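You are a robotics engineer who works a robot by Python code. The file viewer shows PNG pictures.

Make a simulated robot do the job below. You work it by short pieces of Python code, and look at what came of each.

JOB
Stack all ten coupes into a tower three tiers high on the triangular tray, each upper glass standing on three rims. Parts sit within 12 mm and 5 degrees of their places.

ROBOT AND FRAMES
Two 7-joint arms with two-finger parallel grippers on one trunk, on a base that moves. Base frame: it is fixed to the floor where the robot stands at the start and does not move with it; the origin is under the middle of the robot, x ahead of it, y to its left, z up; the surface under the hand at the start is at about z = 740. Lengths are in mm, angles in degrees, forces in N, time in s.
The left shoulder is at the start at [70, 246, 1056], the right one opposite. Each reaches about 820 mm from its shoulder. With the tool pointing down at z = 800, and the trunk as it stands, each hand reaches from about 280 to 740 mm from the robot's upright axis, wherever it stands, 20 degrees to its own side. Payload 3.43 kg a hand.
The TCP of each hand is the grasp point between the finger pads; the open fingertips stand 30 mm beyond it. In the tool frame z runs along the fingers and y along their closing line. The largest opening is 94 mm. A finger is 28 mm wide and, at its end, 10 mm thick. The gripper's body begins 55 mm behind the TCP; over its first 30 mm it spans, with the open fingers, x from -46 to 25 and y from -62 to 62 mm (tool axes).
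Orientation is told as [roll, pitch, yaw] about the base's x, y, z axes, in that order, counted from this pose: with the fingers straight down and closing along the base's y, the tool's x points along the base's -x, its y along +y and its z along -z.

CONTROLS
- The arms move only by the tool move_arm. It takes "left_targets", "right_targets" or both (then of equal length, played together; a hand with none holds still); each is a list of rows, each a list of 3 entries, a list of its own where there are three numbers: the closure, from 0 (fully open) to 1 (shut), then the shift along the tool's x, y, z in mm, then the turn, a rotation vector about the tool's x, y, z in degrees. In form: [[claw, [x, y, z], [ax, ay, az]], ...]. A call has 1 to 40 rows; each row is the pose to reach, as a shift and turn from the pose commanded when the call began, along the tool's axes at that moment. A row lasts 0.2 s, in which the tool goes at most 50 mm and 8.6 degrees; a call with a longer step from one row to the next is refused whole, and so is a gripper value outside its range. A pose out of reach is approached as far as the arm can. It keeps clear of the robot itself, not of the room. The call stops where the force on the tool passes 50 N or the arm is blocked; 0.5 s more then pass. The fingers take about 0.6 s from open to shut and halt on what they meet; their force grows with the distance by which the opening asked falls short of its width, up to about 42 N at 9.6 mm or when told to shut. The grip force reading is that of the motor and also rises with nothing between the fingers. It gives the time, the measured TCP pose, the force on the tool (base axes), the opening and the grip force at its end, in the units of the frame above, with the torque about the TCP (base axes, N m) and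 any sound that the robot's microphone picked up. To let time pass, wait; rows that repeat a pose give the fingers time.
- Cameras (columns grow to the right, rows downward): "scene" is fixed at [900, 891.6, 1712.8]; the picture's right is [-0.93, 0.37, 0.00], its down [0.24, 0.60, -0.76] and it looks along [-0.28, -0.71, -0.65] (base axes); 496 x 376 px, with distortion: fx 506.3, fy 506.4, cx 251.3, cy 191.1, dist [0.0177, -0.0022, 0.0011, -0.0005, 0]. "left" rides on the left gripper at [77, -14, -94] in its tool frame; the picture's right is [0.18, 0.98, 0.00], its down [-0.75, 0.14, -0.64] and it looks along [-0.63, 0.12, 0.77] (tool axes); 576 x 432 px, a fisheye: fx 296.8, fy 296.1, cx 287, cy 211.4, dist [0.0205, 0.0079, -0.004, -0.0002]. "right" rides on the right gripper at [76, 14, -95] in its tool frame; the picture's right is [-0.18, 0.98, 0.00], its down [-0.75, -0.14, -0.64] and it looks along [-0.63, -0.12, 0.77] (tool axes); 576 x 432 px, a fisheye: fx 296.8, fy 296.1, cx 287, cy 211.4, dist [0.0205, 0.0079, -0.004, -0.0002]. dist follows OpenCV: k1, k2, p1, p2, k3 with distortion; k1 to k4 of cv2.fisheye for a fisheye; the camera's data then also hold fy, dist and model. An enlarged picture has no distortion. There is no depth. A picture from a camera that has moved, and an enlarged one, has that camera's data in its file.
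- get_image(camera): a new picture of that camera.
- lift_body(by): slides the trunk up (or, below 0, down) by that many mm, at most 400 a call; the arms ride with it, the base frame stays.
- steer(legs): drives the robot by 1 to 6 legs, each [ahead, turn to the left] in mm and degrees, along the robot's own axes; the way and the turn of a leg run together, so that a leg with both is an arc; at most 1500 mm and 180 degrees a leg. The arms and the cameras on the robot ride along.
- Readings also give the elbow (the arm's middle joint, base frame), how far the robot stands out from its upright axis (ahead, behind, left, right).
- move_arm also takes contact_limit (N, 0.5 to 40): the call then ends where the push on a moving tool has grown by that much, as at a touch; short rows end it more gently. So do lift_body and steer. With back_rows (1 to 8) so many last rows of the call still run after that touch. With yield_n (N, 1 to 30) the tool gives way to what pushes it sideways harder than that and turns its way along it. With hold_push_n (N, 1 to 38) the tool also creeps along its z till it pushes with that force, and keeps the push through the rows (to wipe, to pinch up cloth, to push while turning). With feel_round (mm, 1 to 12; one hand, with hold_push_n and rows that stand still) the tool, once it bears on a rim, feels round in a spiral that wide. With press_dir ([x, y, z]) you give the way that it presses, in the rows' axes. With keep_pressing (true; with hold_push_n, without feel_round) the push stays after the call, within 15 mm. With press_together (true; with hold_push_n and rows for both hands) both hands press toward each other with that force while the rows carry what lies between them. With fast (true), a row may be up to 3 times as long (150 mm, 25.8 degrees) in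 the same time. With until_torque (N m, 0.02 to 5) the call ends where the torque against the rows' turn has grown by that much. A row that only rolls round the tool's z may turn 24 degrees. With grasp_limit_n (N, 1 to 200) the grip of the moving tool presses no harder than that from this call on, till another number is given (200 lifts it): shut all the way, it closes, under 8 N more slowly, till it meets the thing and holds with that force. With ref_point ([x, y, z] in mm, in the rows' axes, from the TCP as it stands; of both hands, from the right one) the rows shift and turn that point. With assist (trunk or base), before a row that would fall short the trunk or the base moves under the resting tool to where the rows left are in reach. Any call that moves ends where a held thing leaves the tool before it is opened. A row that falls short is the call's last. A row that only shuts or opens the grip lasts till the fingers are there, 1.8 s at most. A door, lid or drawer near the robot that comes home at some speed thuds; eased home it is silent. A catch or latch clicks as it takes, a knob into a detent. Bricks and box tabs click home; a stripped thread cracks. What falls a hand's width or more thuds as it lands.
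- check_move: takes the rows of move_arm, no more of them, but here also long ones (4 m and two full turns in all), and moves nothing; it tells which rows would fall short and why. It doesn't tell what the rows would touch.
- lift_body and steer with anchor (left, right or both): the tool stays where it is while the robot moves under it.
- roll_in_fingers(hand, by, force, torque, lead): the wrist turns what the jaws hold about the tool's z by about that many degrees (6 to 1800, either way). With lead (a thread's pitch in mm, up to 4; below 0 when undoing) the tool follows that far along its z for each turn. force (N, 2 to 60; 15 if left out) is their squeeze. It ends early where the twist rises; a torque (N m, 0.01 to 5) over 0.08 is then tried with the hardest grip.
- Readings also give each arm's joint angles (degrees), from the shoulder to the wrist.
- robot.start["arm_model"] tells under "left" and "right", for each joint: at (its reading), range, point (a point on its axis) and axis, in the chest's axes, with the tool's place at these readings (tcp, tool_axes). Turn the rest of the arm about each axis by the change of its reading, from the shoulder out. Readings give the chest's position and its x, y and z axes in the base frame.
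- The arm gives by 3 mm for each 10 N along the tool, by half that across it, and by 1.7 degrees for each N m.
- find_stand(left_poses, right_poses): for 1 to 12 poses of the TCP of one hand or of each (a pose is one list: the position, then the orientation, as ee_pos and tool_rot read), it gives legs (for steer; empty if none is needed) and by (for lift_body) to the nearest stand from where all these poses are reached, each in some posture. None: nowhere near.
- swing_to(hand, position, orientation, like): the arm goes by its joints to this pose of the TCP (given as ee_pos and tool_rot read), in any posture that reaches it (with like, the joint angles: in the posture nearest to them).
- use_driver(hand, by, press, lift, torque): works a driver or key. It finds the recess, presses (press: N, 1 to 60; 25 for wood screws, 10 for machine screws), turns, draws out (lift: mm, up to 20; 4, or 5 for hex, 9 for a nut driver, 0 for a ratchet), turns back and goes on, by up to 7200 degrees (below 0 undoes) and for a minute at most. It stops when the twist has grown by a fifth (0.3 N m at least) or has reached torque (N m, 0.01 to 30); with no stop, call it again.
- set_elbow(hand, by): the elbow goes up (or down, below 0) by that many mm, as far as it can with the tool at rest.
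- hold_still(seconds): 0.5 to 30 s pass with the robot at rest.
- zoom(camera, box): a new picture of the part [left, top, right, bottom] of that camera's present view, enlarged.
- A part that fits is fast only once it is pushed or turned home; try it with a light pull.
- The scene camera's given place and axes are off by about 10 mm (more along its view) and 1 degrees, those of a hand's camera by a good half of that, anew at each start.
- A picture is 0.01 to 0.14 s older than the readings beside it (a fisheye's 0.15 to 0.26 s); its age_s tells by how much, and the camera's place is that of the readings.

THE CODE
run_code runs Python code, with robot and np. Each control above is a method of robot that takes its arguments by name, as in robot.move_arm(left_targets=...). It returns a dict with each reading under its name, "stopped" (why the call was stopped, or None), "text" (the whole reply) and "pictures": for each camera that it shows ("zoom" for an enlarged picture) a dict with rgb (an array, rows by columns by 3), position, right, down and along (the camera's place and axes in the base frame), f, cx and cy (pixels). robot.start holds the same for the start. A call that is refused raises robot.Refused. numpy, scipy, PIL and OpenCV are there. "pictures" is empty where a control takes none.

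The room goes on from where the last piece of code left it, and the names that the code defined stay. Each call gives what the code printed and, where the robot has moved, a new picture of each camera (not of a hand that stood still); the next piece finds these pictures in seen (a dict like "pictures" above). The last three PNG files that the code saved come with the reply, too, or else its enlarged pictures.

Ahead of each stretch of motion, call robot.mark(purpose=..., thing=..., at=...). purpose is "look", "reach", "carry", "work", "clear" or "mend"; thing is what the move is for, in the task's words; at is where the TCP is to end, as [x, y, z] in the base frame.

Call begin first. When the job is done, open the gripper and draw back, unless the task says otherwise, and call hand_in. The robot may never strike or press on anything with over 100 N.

Request:
begin()

```text
The code runs in /workdir/runs/start0.
time_s: 0.0
left_ee_pos: [470.6, -34.7, 989.8]
left_tool_rot: [0.0, 0.1, 0.0]
left_wrist_force: [-0.4, 0.6, 0.5]
left_ft_torque: [0.03, -0.04, -0.02]
left_finger_gap: 94.0
left_grip_force: 0.0
left_joint angles: [122.5, 9.1, 72.2, 83.8, 92.5, 100.1, -143.3]
left_elbow: [321.6, 265.3, 1201.6]
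right_ee_pos: [395.4, -434.0, 1022.2]
right_tool_rot: [0.0, 0.0, 0.1]
right_wrist_force: [0.5, 0.4, 0.0]
right_ft_torque: [0.02, -0.03, -0.02]
right_finger_gap: 94.0
right_grip_force: 0.0
right_joint angles: [169.6, -3.4, -34.5, 110.4, 30.5, -74.4, -17.2]
right_elbow: [146.9, -246.6, 1338.4]
trunk travel left (down, up): [-636.0, 204.0]
robot x, y, heading: [-0.1, -1.5, 0.2]
stands out: [529.0, 272.0, 333.0, 496.0]
chest position: [-0.0, 0.1, 1056.1]
chest axes: [[1.0, 0.0, -0.0001], [0.0, 1.0, 0.0001], [0.0001, -0.0001, 1.0]]
at 0 s; pictures: scene, right, left
```

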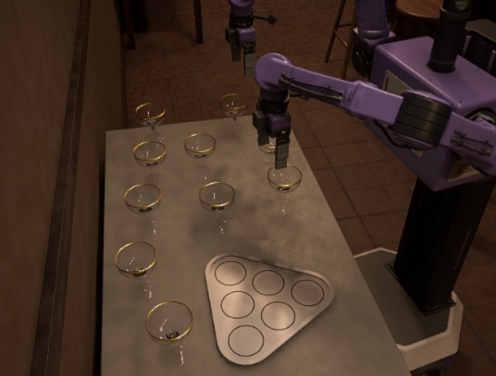

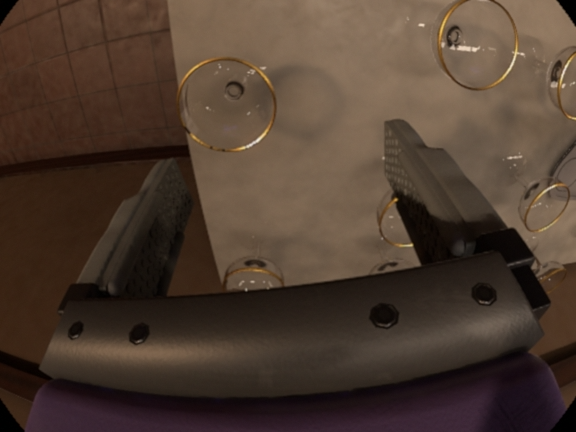

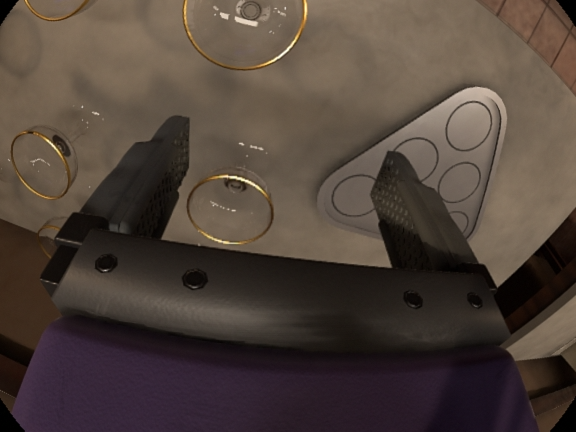

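```python
import json
print(robot.start.keys())
print(json.dumps(robot.start['arm_model'],default=str))
for k,p in robot.start['pictures'].items():
    print(k,{a:(b if a!='rgb' else b.shape) for a,b in p.items()})
z1=robot.zoom(camera='scene',box=[110,80,310,230])
z2=robot.zoom(camera='scene',box=[100,230,230,376])
z3=robot.zoom(camera='scene',box=[195,240,345,376])
for z in (z1,z2,z3):
    print(z['text']); print({a:(b if a!='rgb' else b.shape) for a,b in z['pictures']['zoom'].items()})
```

```text
dict_keys(['stopped', 'text', 'time_s', 'left_ee_pos', 'left_tool_rot', 'left_wrist_force', 'left_ft_torque', 'left_finger_gap', 'left_grip_force', 'left_joint angles', 'left_elbow', 'right_ee_pos', 'right_tool_rot', 'right_wrist_force', 'right_ft_torque', 'right_finger_gap', 'right_grip_force', 'right_joint angles', 'right_elbow', 'trunk travel left (down, up)', 'robot x, y, heading', 'stands out', 'chest position', 'chest axes', 'pictures', 'arm_model'])
{"left": {"at": [122.51, 9.13, 72.2, 83.8, 92.53, 100.12, -143.29], "range": [[-66.0, 170.0], [-23.0, 147.0], [-147.0, 147.0], [2.0, 144.0], [-164.0, 164.0], [-164.0, 164.0], [-172.0, 172.0]], "point": [[69.9, 177.2, 0.1], [69.9, 246.4, 0.0], [142.2, 260.2, 46.2], [319.6, 264.5, 148.5], [383.8, 174.0, 152.1], [470.2, -34.7, 125.2], [470.3, -34.7, 70.2]], "axis": [[0.0, -1.0, 0.0001], [-0.5376, 0.0001, 0.8432], [-0.8325, -0.1587, -0.5308], [0.471, 0.3017, -0.8289], [-0.3799, 0.9175, 0.1181], [0.5167, 0.6947, 0.5004], [-0.0006, 0.0002, 1.0]], "slides": [false, false, false, false, false, false, false], "tcp": [470.3, -34.7, -64.8], "tool_axes": [[-1.0, -0.0009, -0.0006], [-0.0009, 1.0, -0.0002], [0.0006, -0.0002, -1.0]]}, "right": {"at": [169.6, -3.4, -34.46, 110.43, 30.5, -74.44, -17.25], "range": [[-66.0, 170.0], [-23.0,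 147.0], [-147.0, 147.0], [2.0, 144.0], [-164.0, 164.0], [-164.0, 164.0], [-172.0, 172.0]], "point": [[69.9, -176.9, 0.1], [69.9, -246.2, 0.1], [85.5, -241.0, 85.4], [146.2, -245.7, 281.0], [234.9, -308.7, 258.8], [394.8, -433.9, 156.2], [394.8, -433.9, 101.2]], "axis": [[0.0, -1.0, 0.0001], [0.9836, 0.0, -0.1804], [0.1801, 0.0595, 0.9819], [0.5477, 0.8231, -0.1503], [0.7029, -0.5501, -0.451], [-0.2566, -0.8271, -0.5001], [0.0002, -0.0001, -1.0]], "slides": [false, false, false, false, false, false, false], "tcp": [394.8, -433.9, -33.8], "tool_axes": [[-1.0, -0.0001, -0.0002], [-0.0001, 1.0, -0.0001], [0.0002, -0.0001, -1.0]]}}
scene {'position': array([ 900. ,  891.6, 1712.8]), 'right': array([-0.9278,  0.3731,  0.    ]), 'down': array([ 0.2414,  0.6002, -0.7626]), 'along': array([-0.2845, -0.7075, -0.6469]), 'f': 506.3, 'cx': 251.3, 'cy': 191.1, 'fy': 506.4, 'dist': array([ 0.0177, -0.0022,  0.0011, -0.0005,  0.    ]), 'model': 'radial', 'age_s': 0.081, 'rgb': (376, 496, 3)}
right {'position': array([ 317.5, -418.6, 1116. ]), 'right': array([ 1.843e-01,  9.829e-01, -6.000e-04]), 'down': array([ 0.754 , -0.141 ,  0.6416]), 'along': array([ 0.6305, -0.1186, -0.767 ]), 'f': 296.8, 'cx': 287.0, 'cy': 211.4, 'fy': 296.1, 'dist': array([ 0.0205,  0.0079, -0.004 , -0.0002]), 'model': 'fisheye', 'age_s': 0.204, 'rgb': (432, 576, 3)}
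left {'position': array([ 393.1,  -48.2, 1085.2]), 'right': array([-0.1856,  0.9826,  0.0015]), 'down': array([0.7537, 0.1414, 0.6418]), 'along': array([ 0.6305,  0.1202, -0.7668]), 'f': 296.8, 'cx': 287.0, 'cy': 211.4, 'fy': 296.1, 'dist': array([ 0.0205,  0.0079, -0.004 , -0.0002]), 'model': 'fisheye', 'age_s': 0.186, 'rgb': (432, 576, 3)}
2.48 times; it has an f, cx and cy of its own
{'position': array([ 900. ,  891.6, 1712.8]), 'right': array([-0.9278,  0.3731,  0.    ]), 'down': array([ 0.2414,  0.6002, -0.7626]), 'along': array([-0.2845, -0.7075, -0.6469]), 'f': 1257.1, 'cx': 350.1, 'cy': 277.1, 'age_s': 0.081, 'rgb': (375, 496, 3)}
2.58 times; it has an f, cx and cy of its own
{'position': array([ 900. ,  891.6, 1712.8]), 'right': array([-0.9278,  0.3731,  0.    ]), 'down': array([ 0.2414,  0.6002, -0.7626]), 'along': array([-0.2845, -0.7075, -0.6469]), 'f': 1306.1, 'cx': 470.0, 'cy': -100.0, 'age_s': 0.081, 'rgb': (375, 496, 3)}
2.77 times; it has an f, cx and cy of its own
{'position': array([ 900. ,  891.6, 1712.8]), 'right': array([-0.9278,  0.3731,  0.    ]), 'down': array([ 0.2414,  0.6002, -0.7626]), 'along': array([-0.2845, -0.7075, -0.6469]), 'f': 1402.3, 'cx': 196.2, 'cy': -135.3, 'age_s': 0.081, 'rgb': (375, 496, 3)}
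at 0 s; pictures: 002_zoom.png, 003_zoom.png, 004_zoom.png
```

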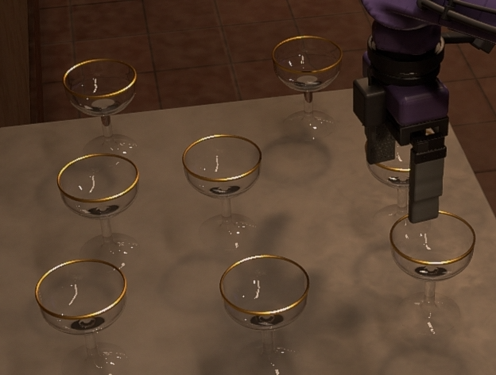

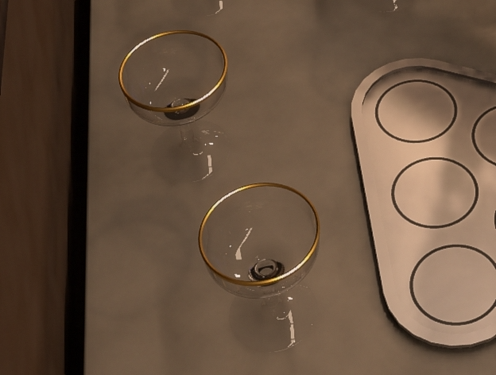

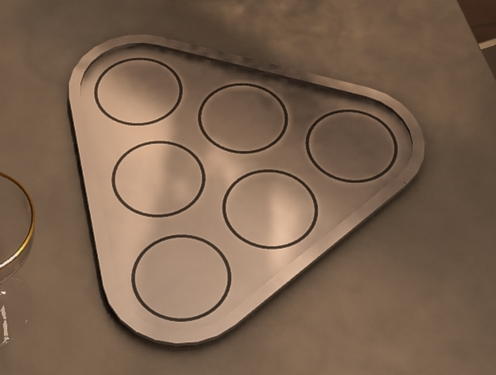

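```python
from PIL import Image
import cv2, os
print(os.getcwd(), os.listdir('.'))
def zoom(cam,box):
    return robot.zoom(camera=cam,box=[float(b) for b in box])['pictures']['zoom']
def save(p,name,scale=1,gamma=1.0):
    a=p['rgb'] if isinstance(p,dict) else p
    a=(255*(a/255.)**gamma).astype(np.uint8)
    if scale!=1: a=cv2.resize(a,None,fx=scale,fy=scale,interpolation=cv2.INTER_CUBIC)
    Image.fromarray(a).save(name)
za=zoom('scene',[125,296,225,372]); save(za,'a.png',2,0.7)
zb=zoom('scene',[95,235,185,303]); save(zb,'b.png',2,0.7)
zc=zoom('scene',[110,95,192,157]); save(zc,'c.png',2,0.7)
```

```text
/workdir/runs/start0 ['now.json', '.link', '.new', '.mark', '.shown', 'printed.txt', 'pics']
at 0 s; pictures: a.png, b.png, c.png
```

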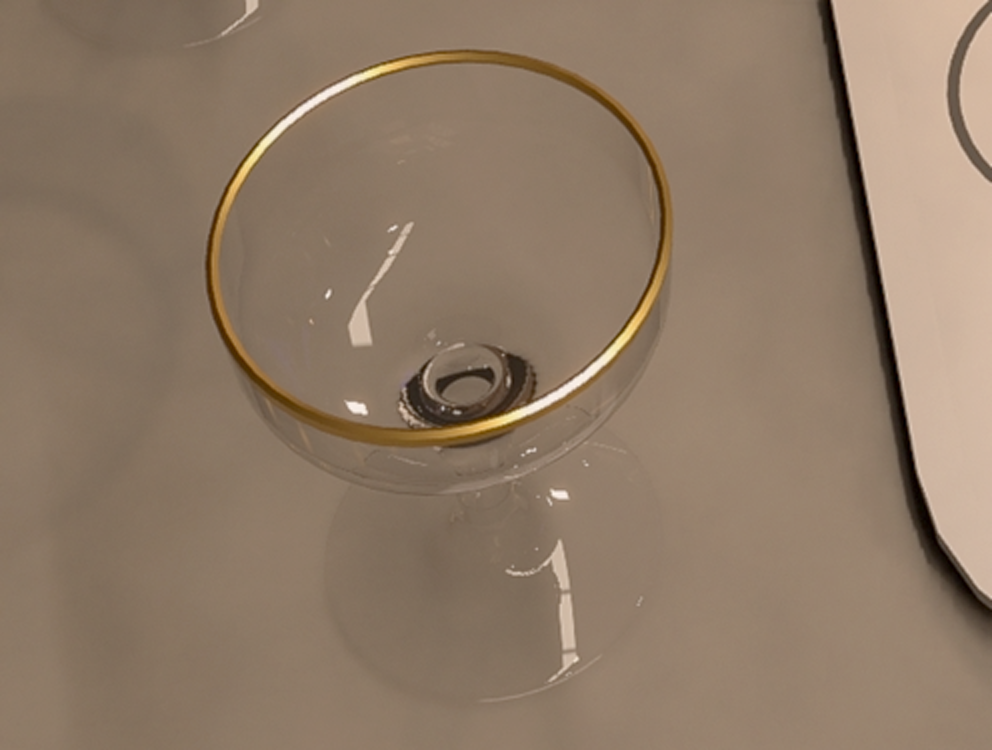

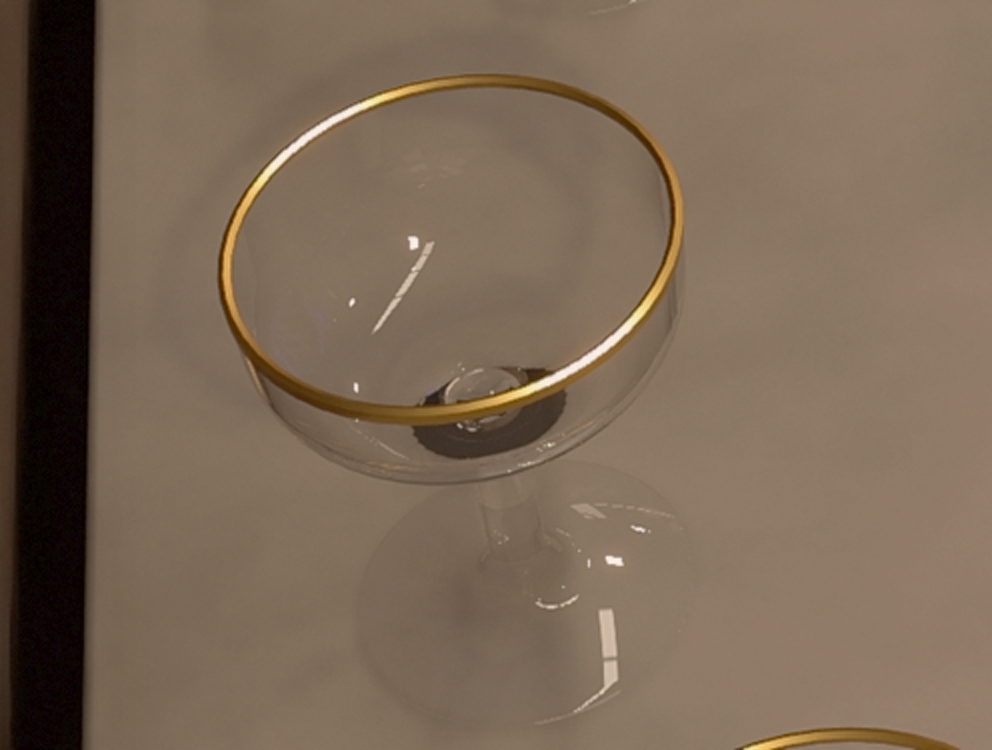

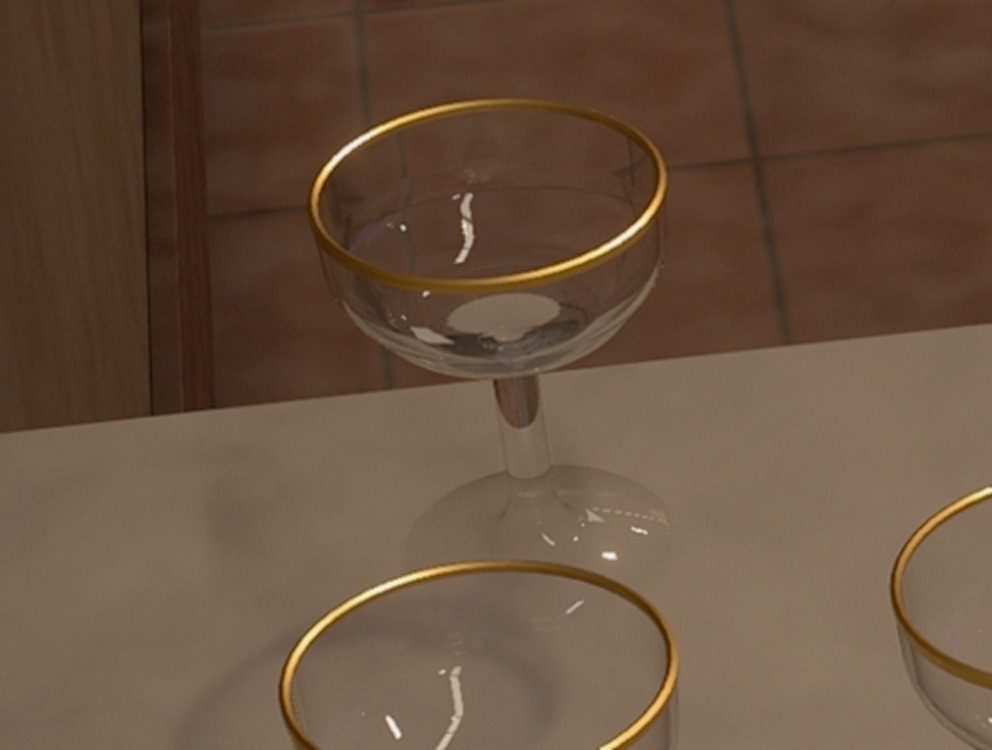

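```python
from scipy.spatial.transform import Rotation as Rot
from scipy.optimize import least_squares
from scipy.ndimage import map_coordinates, gaussian_filter
def camR(p):
    M=np.array([p['right'],p['down'],p['along']],float).T
    u,s,vt=np.linalg.svd(M); return u@vt
def proj_c(p,X):
    x=X[...,0]/X[...,2]; y=X[...,1]/X[...,2]
    m=p.get('model')
    if m=='fisheye':
        r=np.hypot(X[...,0],X[...,1])+1e-12; th=np.arctan2(r,X[...,2]); k=p['dist']
        td=th*(1+k[0]*th**2+k[1]*th**4+k[2]*th**6+k[3]*th**8); x=X[...,0]/r*td; y=X[...,1]/r*td
    elif m=='radial':
        k=p['dist']; r2=x*x+y*y; c=1+k[0]*r2+k[1]*r2**2+k[4]*r2**3
        x,y=x*c+2*k[2]*x*y+k[3]*(r2+2*x*x), y*c+k[2]*(r2+2*y*y)+2*k[3]*x*y
    return np.stack([p['f']*x+p['cx'],p.get('fy',p['f'])*y+p['cy']],-1)
def ray_c(p,uv):
    uv=np.atleast_2d(np.array(uv,float))
    K=np.array([[p['f'],0,p['cx']],[0,p.get('fy',p['f']),p['cy']],[0,0,1]])
    m=p.get('model')
    x=(uv[:,0]-p['cx'])/p['f']; y=(uv[:,1]-p['cy'])/p.get('fy',p['f'])
    if m=='fisheye':
        td=np.hypot(x,y)+1e-12; th=td.copy(); k=p['dist']
        for i in range(20): th=td/(1+k[0]*th**2+k[1]*th**4+k[2]*th**6+k[3]*th**8)
        return np.stack([x/td*np.sin(th),y/td*np.sin(th),np.cos(th)],-1)
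    if m=='radial':
        q=cv2.undistortPoints(uv.reshape(-1,1,2),K,np.array(p['dist'],float)).reshape(-1,2); x,y=q.T
    d=np.stack([x,y,np.ones_like(x)],-1); return d/np.linalg.norm(d,axis=1,keepdims=True)
def pose0(p): return np.array(p['position'],float),camR(p)
def hit(p,uv,z,pose=None):
    o,R=pose or pose0(p); d=ray_c(p,uv)@R.T
    return o+d*((z-o[2])/d[:,2:3])
S=robot.start['pictures']
def tri(lst):
    A=np.zeros((3,3));b=np.zeros(3);L=[]
    for p,uv in lst:
        o,R=pose0(p); d=(ray_c(p,uv)@R.T)[0]; M=np.eye(3)-np.outer(d,d); A+=M;b+=M@o;L.append((M,o))
    X=np.linalg.solve(A,b); return X,[np.linalg.norm(M@(X-o)) for M,o in L]
np.set_printoptions(precision=2,suppress=True,linewidth=160)
print(tri([(S['scene'],[217,193]),(S['left'],[230,208])]))
print(tri([(S['scene'],[233.5,101]),(S['right'],[227,104])]))
print(tri([(S['scene'],[230,273]),(S['left'],[357,196])]))
print(tri([(S['scene'],[307,292]),(S['left'],[469,125])]))
sc=[(170,320),(136,257),(142.5,196),(149.5,151.5),(150,111),(217,193),(199.5,143.5),(233.5,101.5),(284.5,176),(274,141)]
print(hit(S['scene'],sc,845))
rg=[(230,273),(267.5,283),(307,292.5),(237,304.5),(277.5,315.5),(246,340.5)]
print(hit(S['scene'],rg,744))
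print(hit(za,[[212/2,265/2],[667/2,230/2],[470/2,56/2],[420/2,437/2]],845))
print(hit(za,[[325/2,570/2],[665/2,560/2],[490/2,703/2]],742))
```

```text
(array([602.98, -75.07, 845.81]), [np.float64(6.543961116919774), np.float64(6.543961116919719)])
(array([ 400.95, -493.34,  853.17]), [np.float64(5.733326102957526), np.float64(5.733326102957622)])
(array([635.08, 101.53, 736.73]), [np.float64(4.537882479961654), np.float64(4.537882479961397)])
(array([481.92, 224.57, 736.79]), [np.float64(4.678671057866427), np.float64(4.678671057866356)])
[[ 822.94  256.72  845.  ]
 [ 850.81   60.47  845.  ]
 [ 789.85 -145.44  845.  ]
 [ 727.1  -333.94  845.  ]
 [ 673.71 -554.26  845.  ]
 [ 605.16  -84.07  845.  ]
 [ 579.71 -318.44  845.  ]
 [ 400.63 -509.83  845.  ]
 [ 409.83  -82.95  845.  ]
 [ 368.49 -247.6   845.  ]]
[[640.18 103.8  744.  ]
 [566.31 167.55 744.  ]
 [490.1  229.26 744.  ]
 [657.73 199.61 744.  ]
 [582.5  263.01 744.  ]
 [673.37 297.01 744.  ]]
[[869.11 245.48 845.  ]
 [780.23 272.02 845.  ]
 [806.27 214.04 845.  ]
 [839.97 300.76 845.  ]]
[[860.46 255.26 742.  ]
 [791.29 280.45 742.  ]
 [835.66 299.37 742.  ]]
at 0 s; pictures: none, as the robot has not moved
```

```python
ZS={}
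for i,(u,v) in enumerate(sc):
    ZS[i]=zoom('scene',[u-42,v-22,u+42,v+42] if v+42<376 else [u-46,376-78,u+46,376-8])
ZT=[zoom('scene',[u-42,v-32,u+42,v+32]) for u,v in rg]
ZL={'5':zoom('left',[165,135,295,255]),'8':zoom('left',[170,0,320,110]),'6':zoom('left',[0,95,135,210]),'t':zoom('left',[310,80,520,245]),
    't2':zoom('left',[400,90,520,210])}
ZR={'7':zoom('right',[155,45,305,165]),'9':zoom('right',[410,0,540,100]),'5':zoom('right',[480,145,576,240])}
def mosaic(L,n,name,gamma=0.75):
    h=max(a.shape[0] for a in L); w=max(a.shape[1] for a in L)
    M=np.zeros((h*((len(L)+n-1)//n),w*n,3),np.uint8)
    for i,a in enumerate(L): M[(i//n)*h:(i//n)*h+a.shape[0],(i%n)*w:(i%n)*w+a.shape[1]]=a
    save(M,name,1,gamma)
mosaic([ZS[i]['rgb'] for i in range(10)],4,'a.png')
mosaic([p['rgb'] for p in list(ZL.values())+list(ZR.values())],3,'b.png')
for p in list(ZL.values()): print({a:(b if a!='rgb' else b.shape) for a,b in p.items()})
```

```text
{'position': array([ 393.1,  -48.2, 1085.2]), 'right': array([-0.19,  0.98,  0.  ]), 'down': array([0.75, 0.14, 0.64]), 'along': array([ 0.63,  0.12, -0.77]), 'f': 1220.9, 'cx': 542.0, 'cy': 362.3, 'age_s': 0.186, 'rgb': (576, 576, 3)}
{'position': array([ 393.1,  -48.2, 1085.2]), 'right': array([-0.19,  0.98,  0.  ]), 'down': array([0.75, 0.14, 0.64]), 'along': array([ 0.63,  0.12, -0.77]), 'f': 908.6, 'cx': 454.8, 'cy': 862.0, 'age_s': 0.186, 'rgb': (576, 576, 3)}
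{'position': array([ 393.1,  -48.2, 1085.2]), 'right': array([-0.19,  0.98,  0.  ]), 'down': array([0.75, 0.14, 0.64]), 'along': array([ 0.63,  0.12, -0.77]), 'f': 609.8, 'cx': 916.1, 'cy': 475.7, 'age_s': 0.186, 'rgb': (576, 576, 3)}
{'position': array([ 393.1,  -48.2, 1085.2]), 'right': array([-0.19,  0.98,  0.  ]), 'down': array([0.75, 0.14, 0.64]), 'along': array([ 0.63,  0.12, -0.77]), 'f': 584.2, 'cx': -45.6, 'cy': 422.0, 'age_s': 0.186, 'rgb': (576, 576, 3)}
{'position': array([ 393.1,  -48.2, 1085.2]), 'right': array([-0.19,  0.98,  0.  ]), 'down': array([0.75, 0.14, 0.64]), 'along': array([ 0.63,  0.12, -0.77]), 'f': 884.9, 'cx': -353.2, 'cy': 532.7, 'age_s': 0.186, 'rgb': (576, 576, 3)}
at 0 s; pictures: a.png, b.png
```

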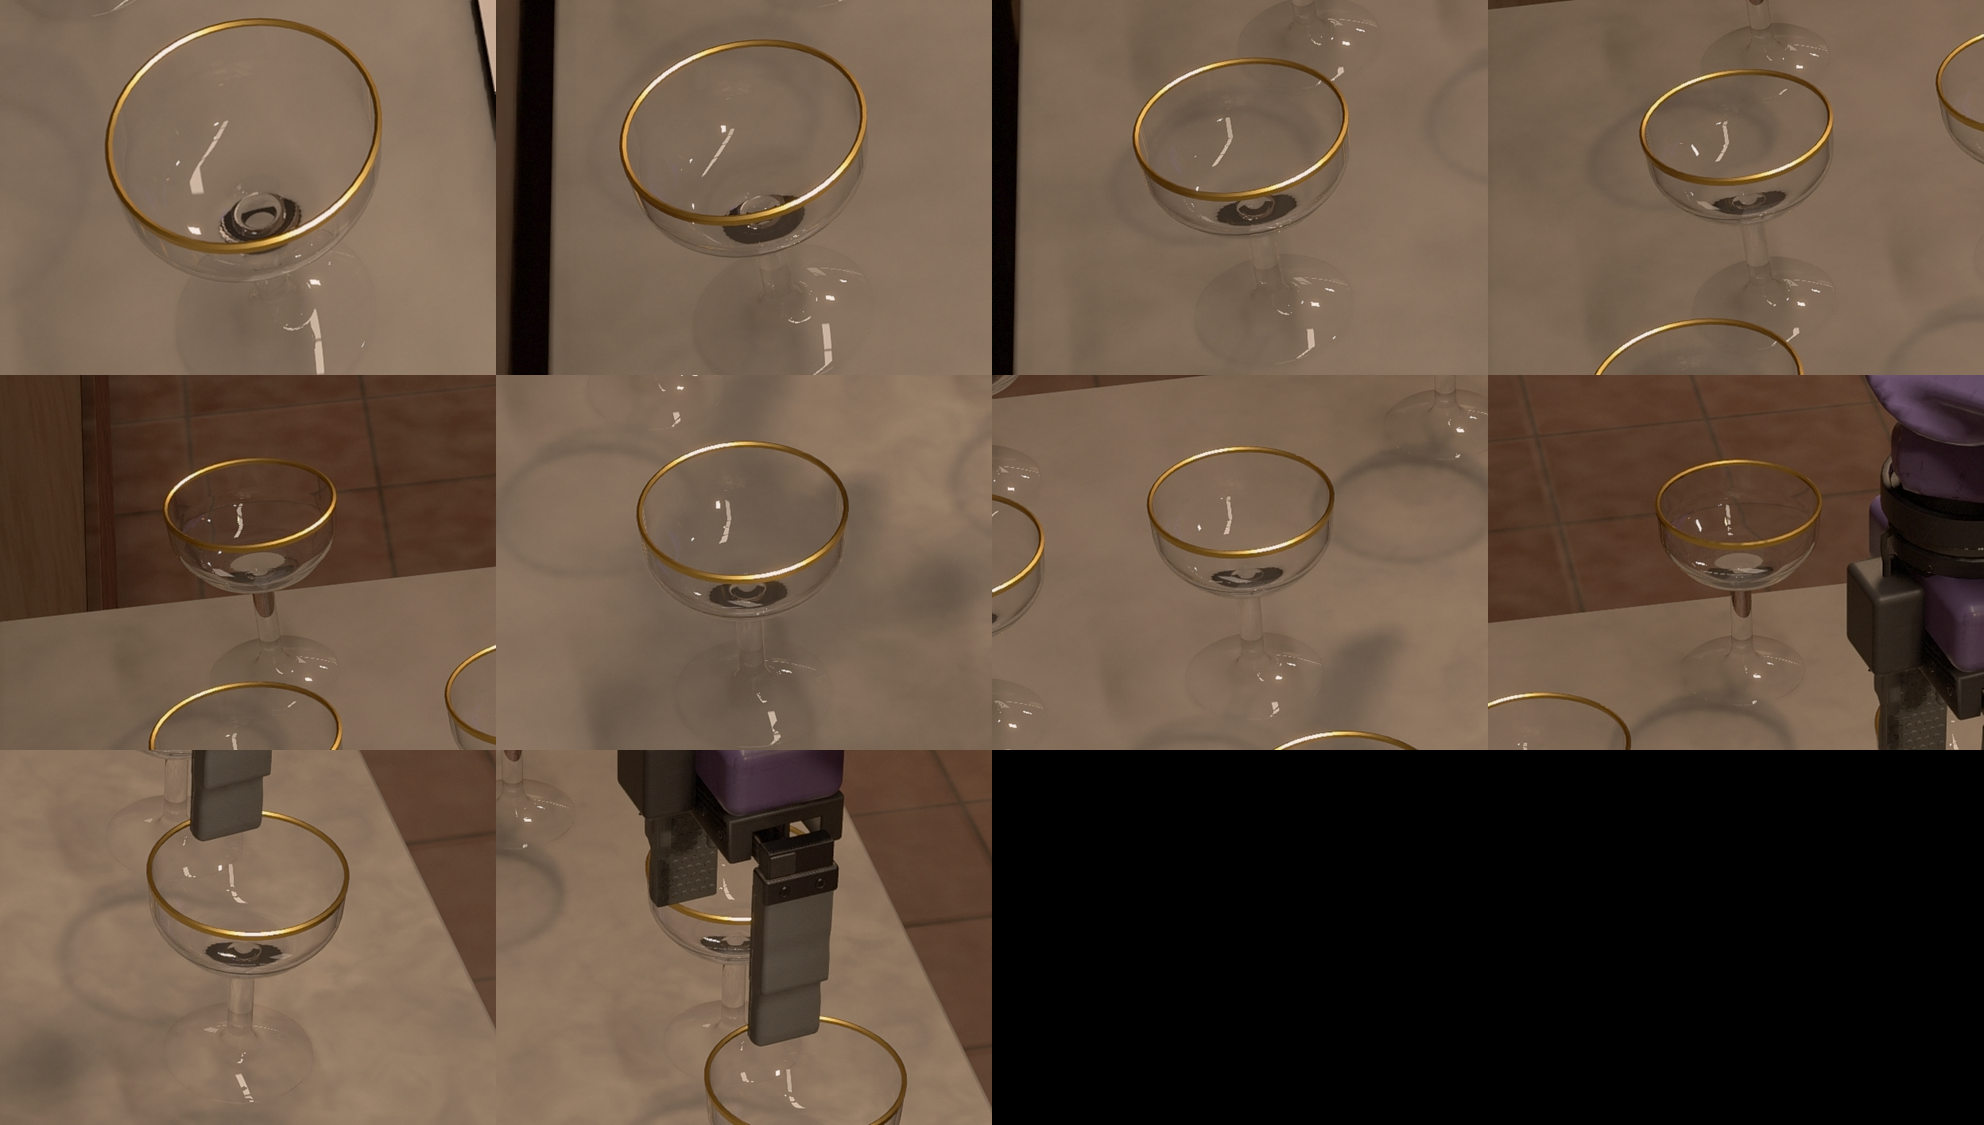

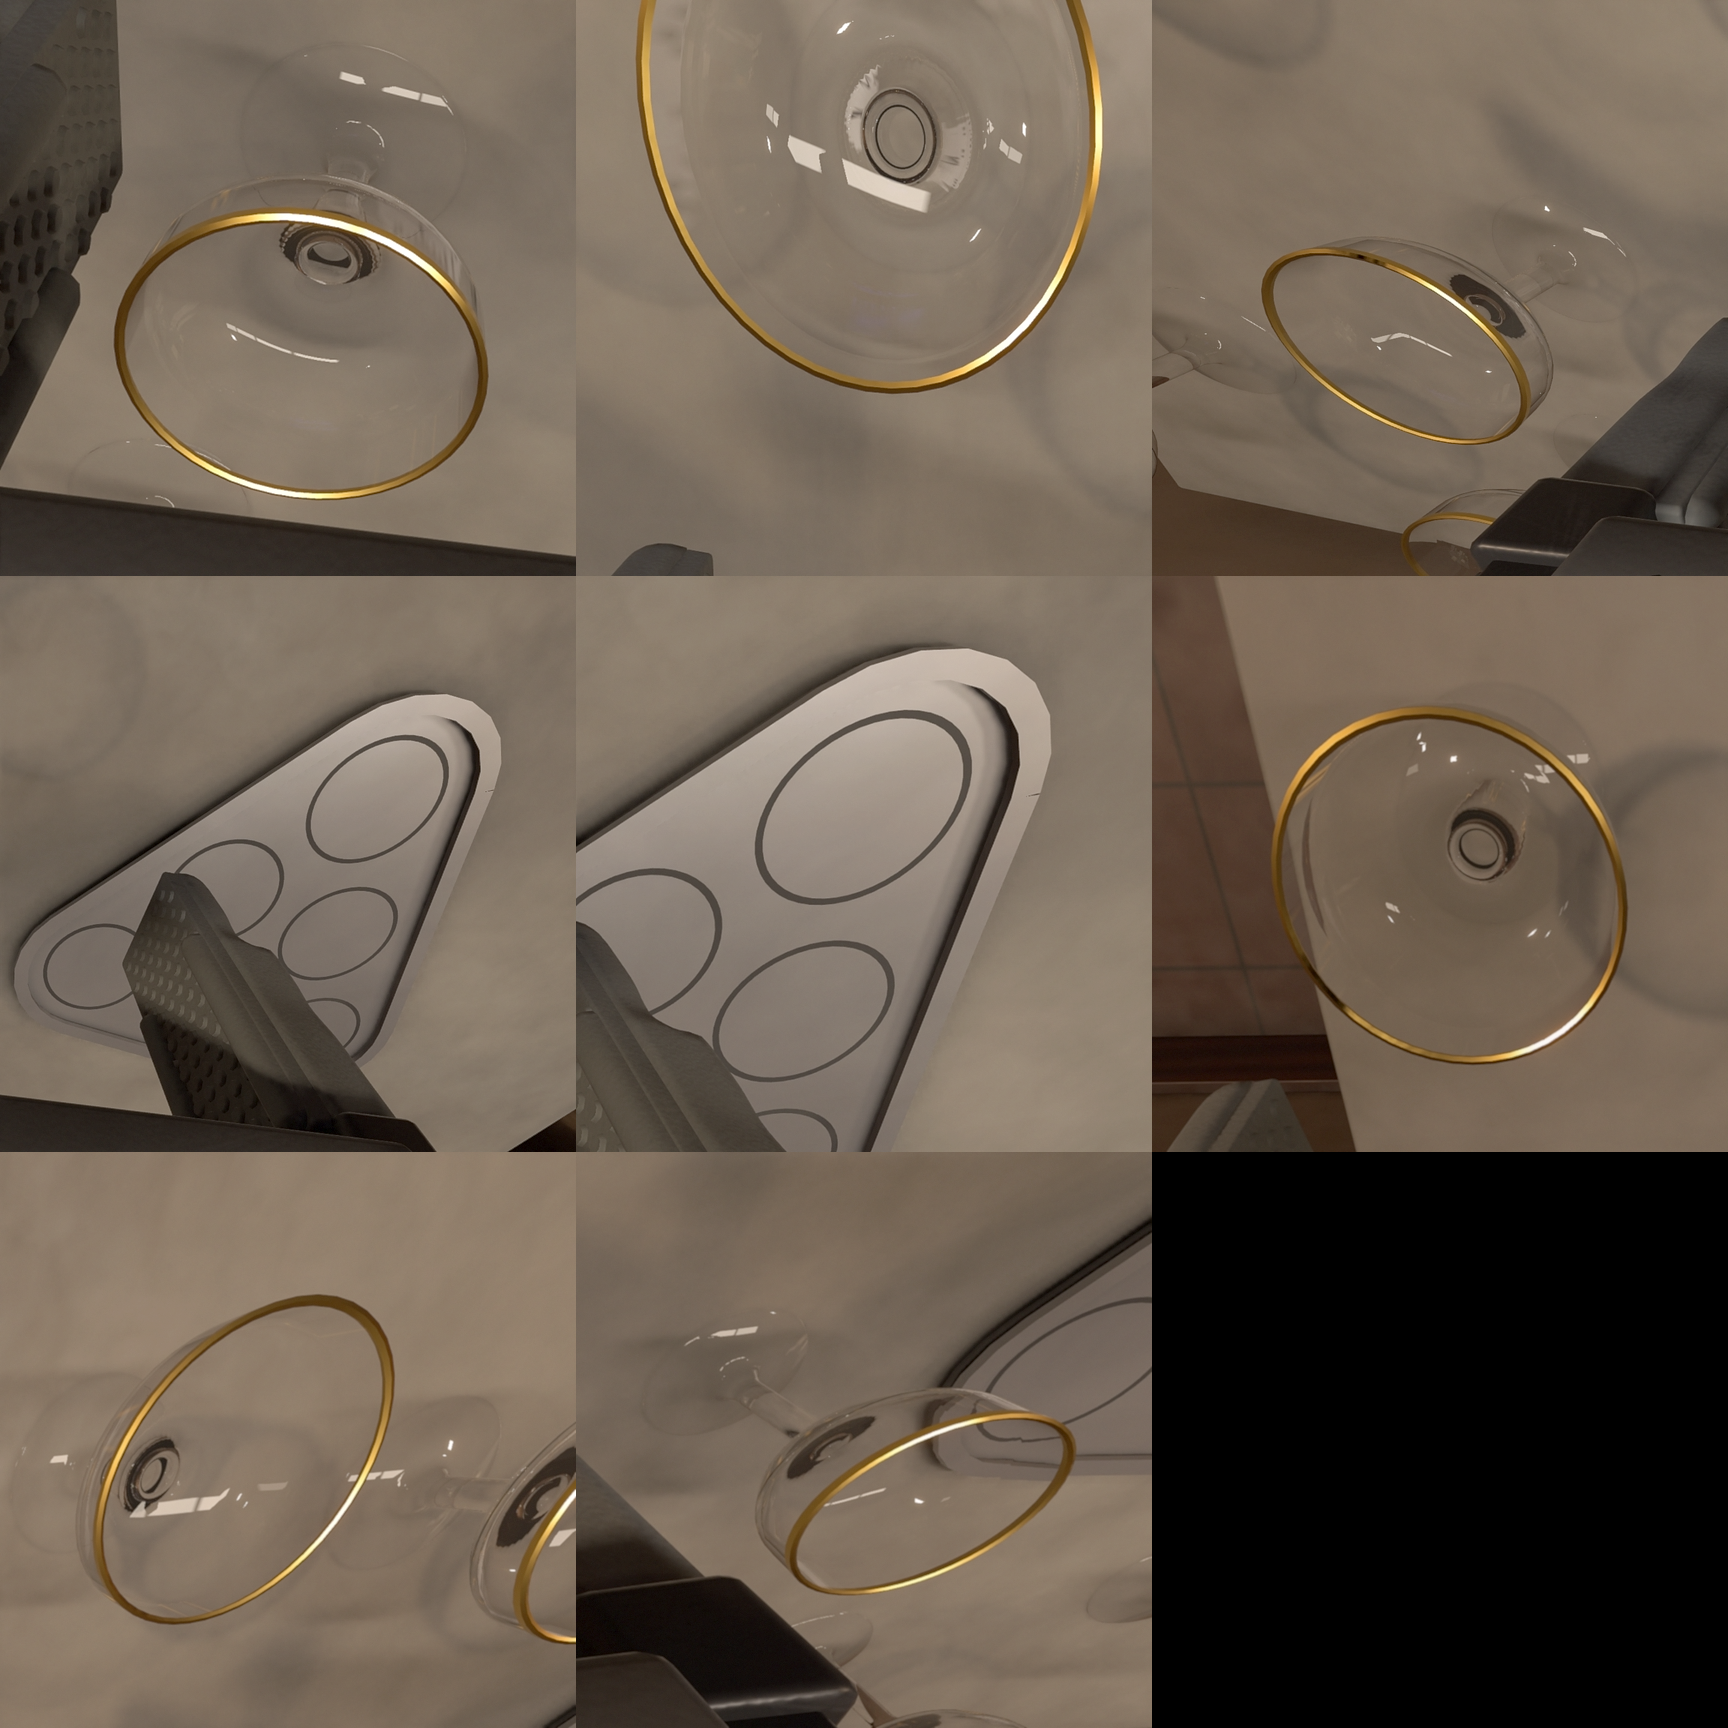

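```python
CAL={'scene':np.zeros(6),'left':np.zeros(6),'right':np.zeros(6)}
def cpose(p,cam,cal=None):
    c=(cal or CAL)[cam]; o,R=pose0(p)
    return o+R@c[:3], R@Rot.from_rotvec(np.radians(c[3:])).as_matrix()
def proj(p,cam,X):
    o,R=cpose(p,cam); return proj_c(p,(np.array(X,float)-o)@R)
def circ(c,r,n=180,ax=None):
    t=np.linspace(0,2*np.pi,n,endpoint=False)
    P=np.stack([r*np.cos(t),r*np.sin(t),0*t],-1)
    if ax is not None: P=P@ax.T
    return np.array(c,float)+P
def goldness(a):
    a=a.astype(float); return (a[...,0]-a[...,2])/(a[...,0]+a[...,2]+25)
def mask_of(p,kind):
    a=gaussian_filter(p['rgb'].astype(float),(0.7,0.7,0))
    if kind=='rim':
        return ((a[...,1]-a[...,2])/(a[...,1]+a[...,2]+25)>0.27)&(a[...,0]>60)
    g=a.mean(2); bg=cv2.morphologyEx(g.astype(np.float32),cv2.MORPH_CLOSE,np.ones((15,15),np.uint8))
    return (g<0.68*bg)&(bg>50)
def find_circle(p,cam,c,r,kind,search=25):
    m=mask_of(p,kind); v,u=np.nonzero(m)
    if len(u)<20: return None
    P=hit(p,np.c_[u,v],c[2],cpose(p,cam))[:,:2]-c[:2]
    P=P[np.abs(np.hypot(*P.T)-r)<search*1.5]
    if len(P)<20: return None
    if len(P)>1500: P=P[np.random.choice(len(P),1500,replace=False)]
    g=np.arange(-search,search+.1,1.0); G=np.stack(np.meshgrid(g,g),-1).reshape(-1,2)
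    D=np.linalg.norm(P[None]-G[:,None],axis=2)
    best=max([(np.exp(-(D-rr)**2/4).sum(1).max(),rr,np.exp(-(D-rr)**2/4).sum(1).argmax()) for rr in (r-2,r,r+2)])
    x=np.r_[G[best[2]],best[1]]
    for it in range(2):
        k=np.abs(np.linalg.norm(P-x[:2],axis=1)-x[2])<4
        x=least_squares(lambda x:np.r_[np.linalg.norm(P[k]-x[:2],axis=1)-x[2],(x[2]-r)],x,loss='soft_l1').x
    return np.r_[c[:2]+x[:2],c[2]],x[2]
def extract(p,cam,c,r,kind,search=25,n=120):
    c=np.array(c,float); fc=find_circle(p,cam,c,r,kind,search) if search>0 else (c,r)
    if fc is None: return np.zeros((0,2))
    c,r=fc; X=circ(c,r,n); U=proj(p,cam,X); T=np.roll(U,-1,0)-np.roll(U,1,0); N=np.c_[T[:,1],-T[:,0]]; N/=np.linalg.norm(N,axis=1,keepdims=True)
    Ur=proj(p,cam,circ(c,r+1,n))-U; Uz=proj(p,cam,X+[0,0,1])-U
    ppm=np.hypot((Ur*N).sum(1),(Uz*N).sum(1))
    a=p['rgb'].astype(float); H,W=a.shape[:2]; out=[];ws=[];offs=[]
    s=np.linspace(-4.5,4.5,91)
    o,R=cpose(p,cam); dep=((X-o)@R)[:,2]
    for i in range(n):
        q=U[i]+np.outer(s*ppm[i],N[i])
        if dep[i]<10 or q.min()<1 or q[:,0].max()>W-2 or q[:,1].max()>H-2: continue
        pr=np.stack([map_coordinates(a[...,k],[q[:,1],q[:,0]],order=1) for k in range(3)],-1)
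        if kind=='rim':
            f=(pr[:,1]-pr[:,2])/(pr[:,1]+pr[:,2]+15)
            b0,b1=f[:8].mean(),f[-8:].mean(); 
            if max(b0,b1)>0.26 or f.max()<0.33: continue
            bg=np.linspace(b0,b1,len(s)); on=(f-bg)>0.42*(f-bg).max()
        else:
            g=pr.mean(1); b0,b1=g[:8].mean(),g[-8:].mean()
            if abs(b0-b1)>0.2*max(b0,b1) or b0<45: continue
            f=1-g/np.linspace(b0,b1,len(s))
            if f.max()<0.25: continue
            on=f>0.5*f.max()
        j=np.nonzero(on)[0]; w=s[j[-1]]-s[j[0]]; m=(s[j[-1]]+s[j[0]])/2
        if len(j)<0.8*(j[-1]-j[0]+1): continue
        out.append(U[i]+m*ppm[i]*N[i]); ws.append(w); offs.append(m)
    if not out: return np.zeros((0,2))
    out=np.array(out);ws=np.array(ws);offs=np.array(offs)
    k=(np.abs(ws-np.median(ws))<0.9)&(np.abs(offs)<2.2)
    extract.w=np.median(ws)
    return out[k]
OBS=[]
G={i:hit(S['scene'],[sc[i]],845)[0] for i in range(10)}
RG=hit(S['scene'],rg,744)
def addobs(p,cam,key,c,r,kind,search=25,view=0,minn=15):
    uv=extract(p,cam,c,r,kind,search)
    if len(uv)>=minn:
        OBS.append(dict(p=p,cam=cam,key=key,uv=uv,d=ray_c(p,uv),view=view)); return len(uv),round(extract.w,2)
    return 0
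for i in range(10): print(i,addobs(ZS[i],'scene',('g',i),G[i],46,'rim'))
for i in range(6): print('ring',i,addobs(ZT[i],'scene',('r',i),RG[i],38,'ring',10))
for k in '586': print(k,addobs(ZL[k],'left',('g',int(k)),G[int(k)]+[0,12,0],46,'rim'))
for k in '795': print(k,addobs(ZR[k],'right',('g',int(k)),G[int(k)]+[0,12,0],46,'rim'))
print(addobs(S['left'],'left',('g',9),G[9]+[0,12,0],46,'rim'))
print(addobs(S['right'],'right',('g',6),G[6]+[0,12,0],46,'rim'))
print(addobs(S['right'],'right',('g',8),G[8]+[0,12,0],46,'rim'))
for i in (0,1,2,4): print('ring',i,addobs(ZL['t'],'left',('r',i),RG[i]+[-8,-5,0],38,'ring',18))
def showobs(L,name,n=5):
    ims=[]
    for o in L:
        a=o['p']['rgb'].copy()
        for u,v in o['uv']: cv2.circle(a,(int(round(u)),int(round(v))),1,(0,255,0),-1)
        ims.append(a)
    mosaic(ims,n,name)
showobs(OBS[:16],'a.png',4); showobs(OBS[16:],'b.png',4)
```

```text
0 (76, np.float64(2.15))
1 (78, np.float64(2.5))
2 (76, np.float64(2.4))
3 (73, np.float64(2.3))
4 (44, np.float64(2.9))
5 (79, np.float64(2.2))
6 (77, np.float64(2.1))
7 (67, np.float64(3.1))
8 (87, np.float64(2.4))
9 (22, np.float64(2.0))
ring 0 (120, np.float64(2.3))
ring 1 (120, np.float64(2.2))
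ring 2 (116, np.float64(2.3))
ring 3 (120, np.float64(2.4))
ring 4 (120, np.float64(2.4))
ring 5 (120, np.float64(2.5))
5 (83, np.float64(2.2))
8 (62, np.float64(2.0))
6 (86, np.float64(2.6))
7 (106, np.float64(2.2))
9 (110, np.float64(2.3))
5 (97, np.float64(2.5))
(20, np.float64(2.3))
0
0
ring 0 (88, np.float64(2.3))
ring 1 (68, np.float64(2.3))
ring 2 (120, np.float64(2.3))
ring 4 (105, np.float64(2.1))
at 0 s; pictures: a.png
```

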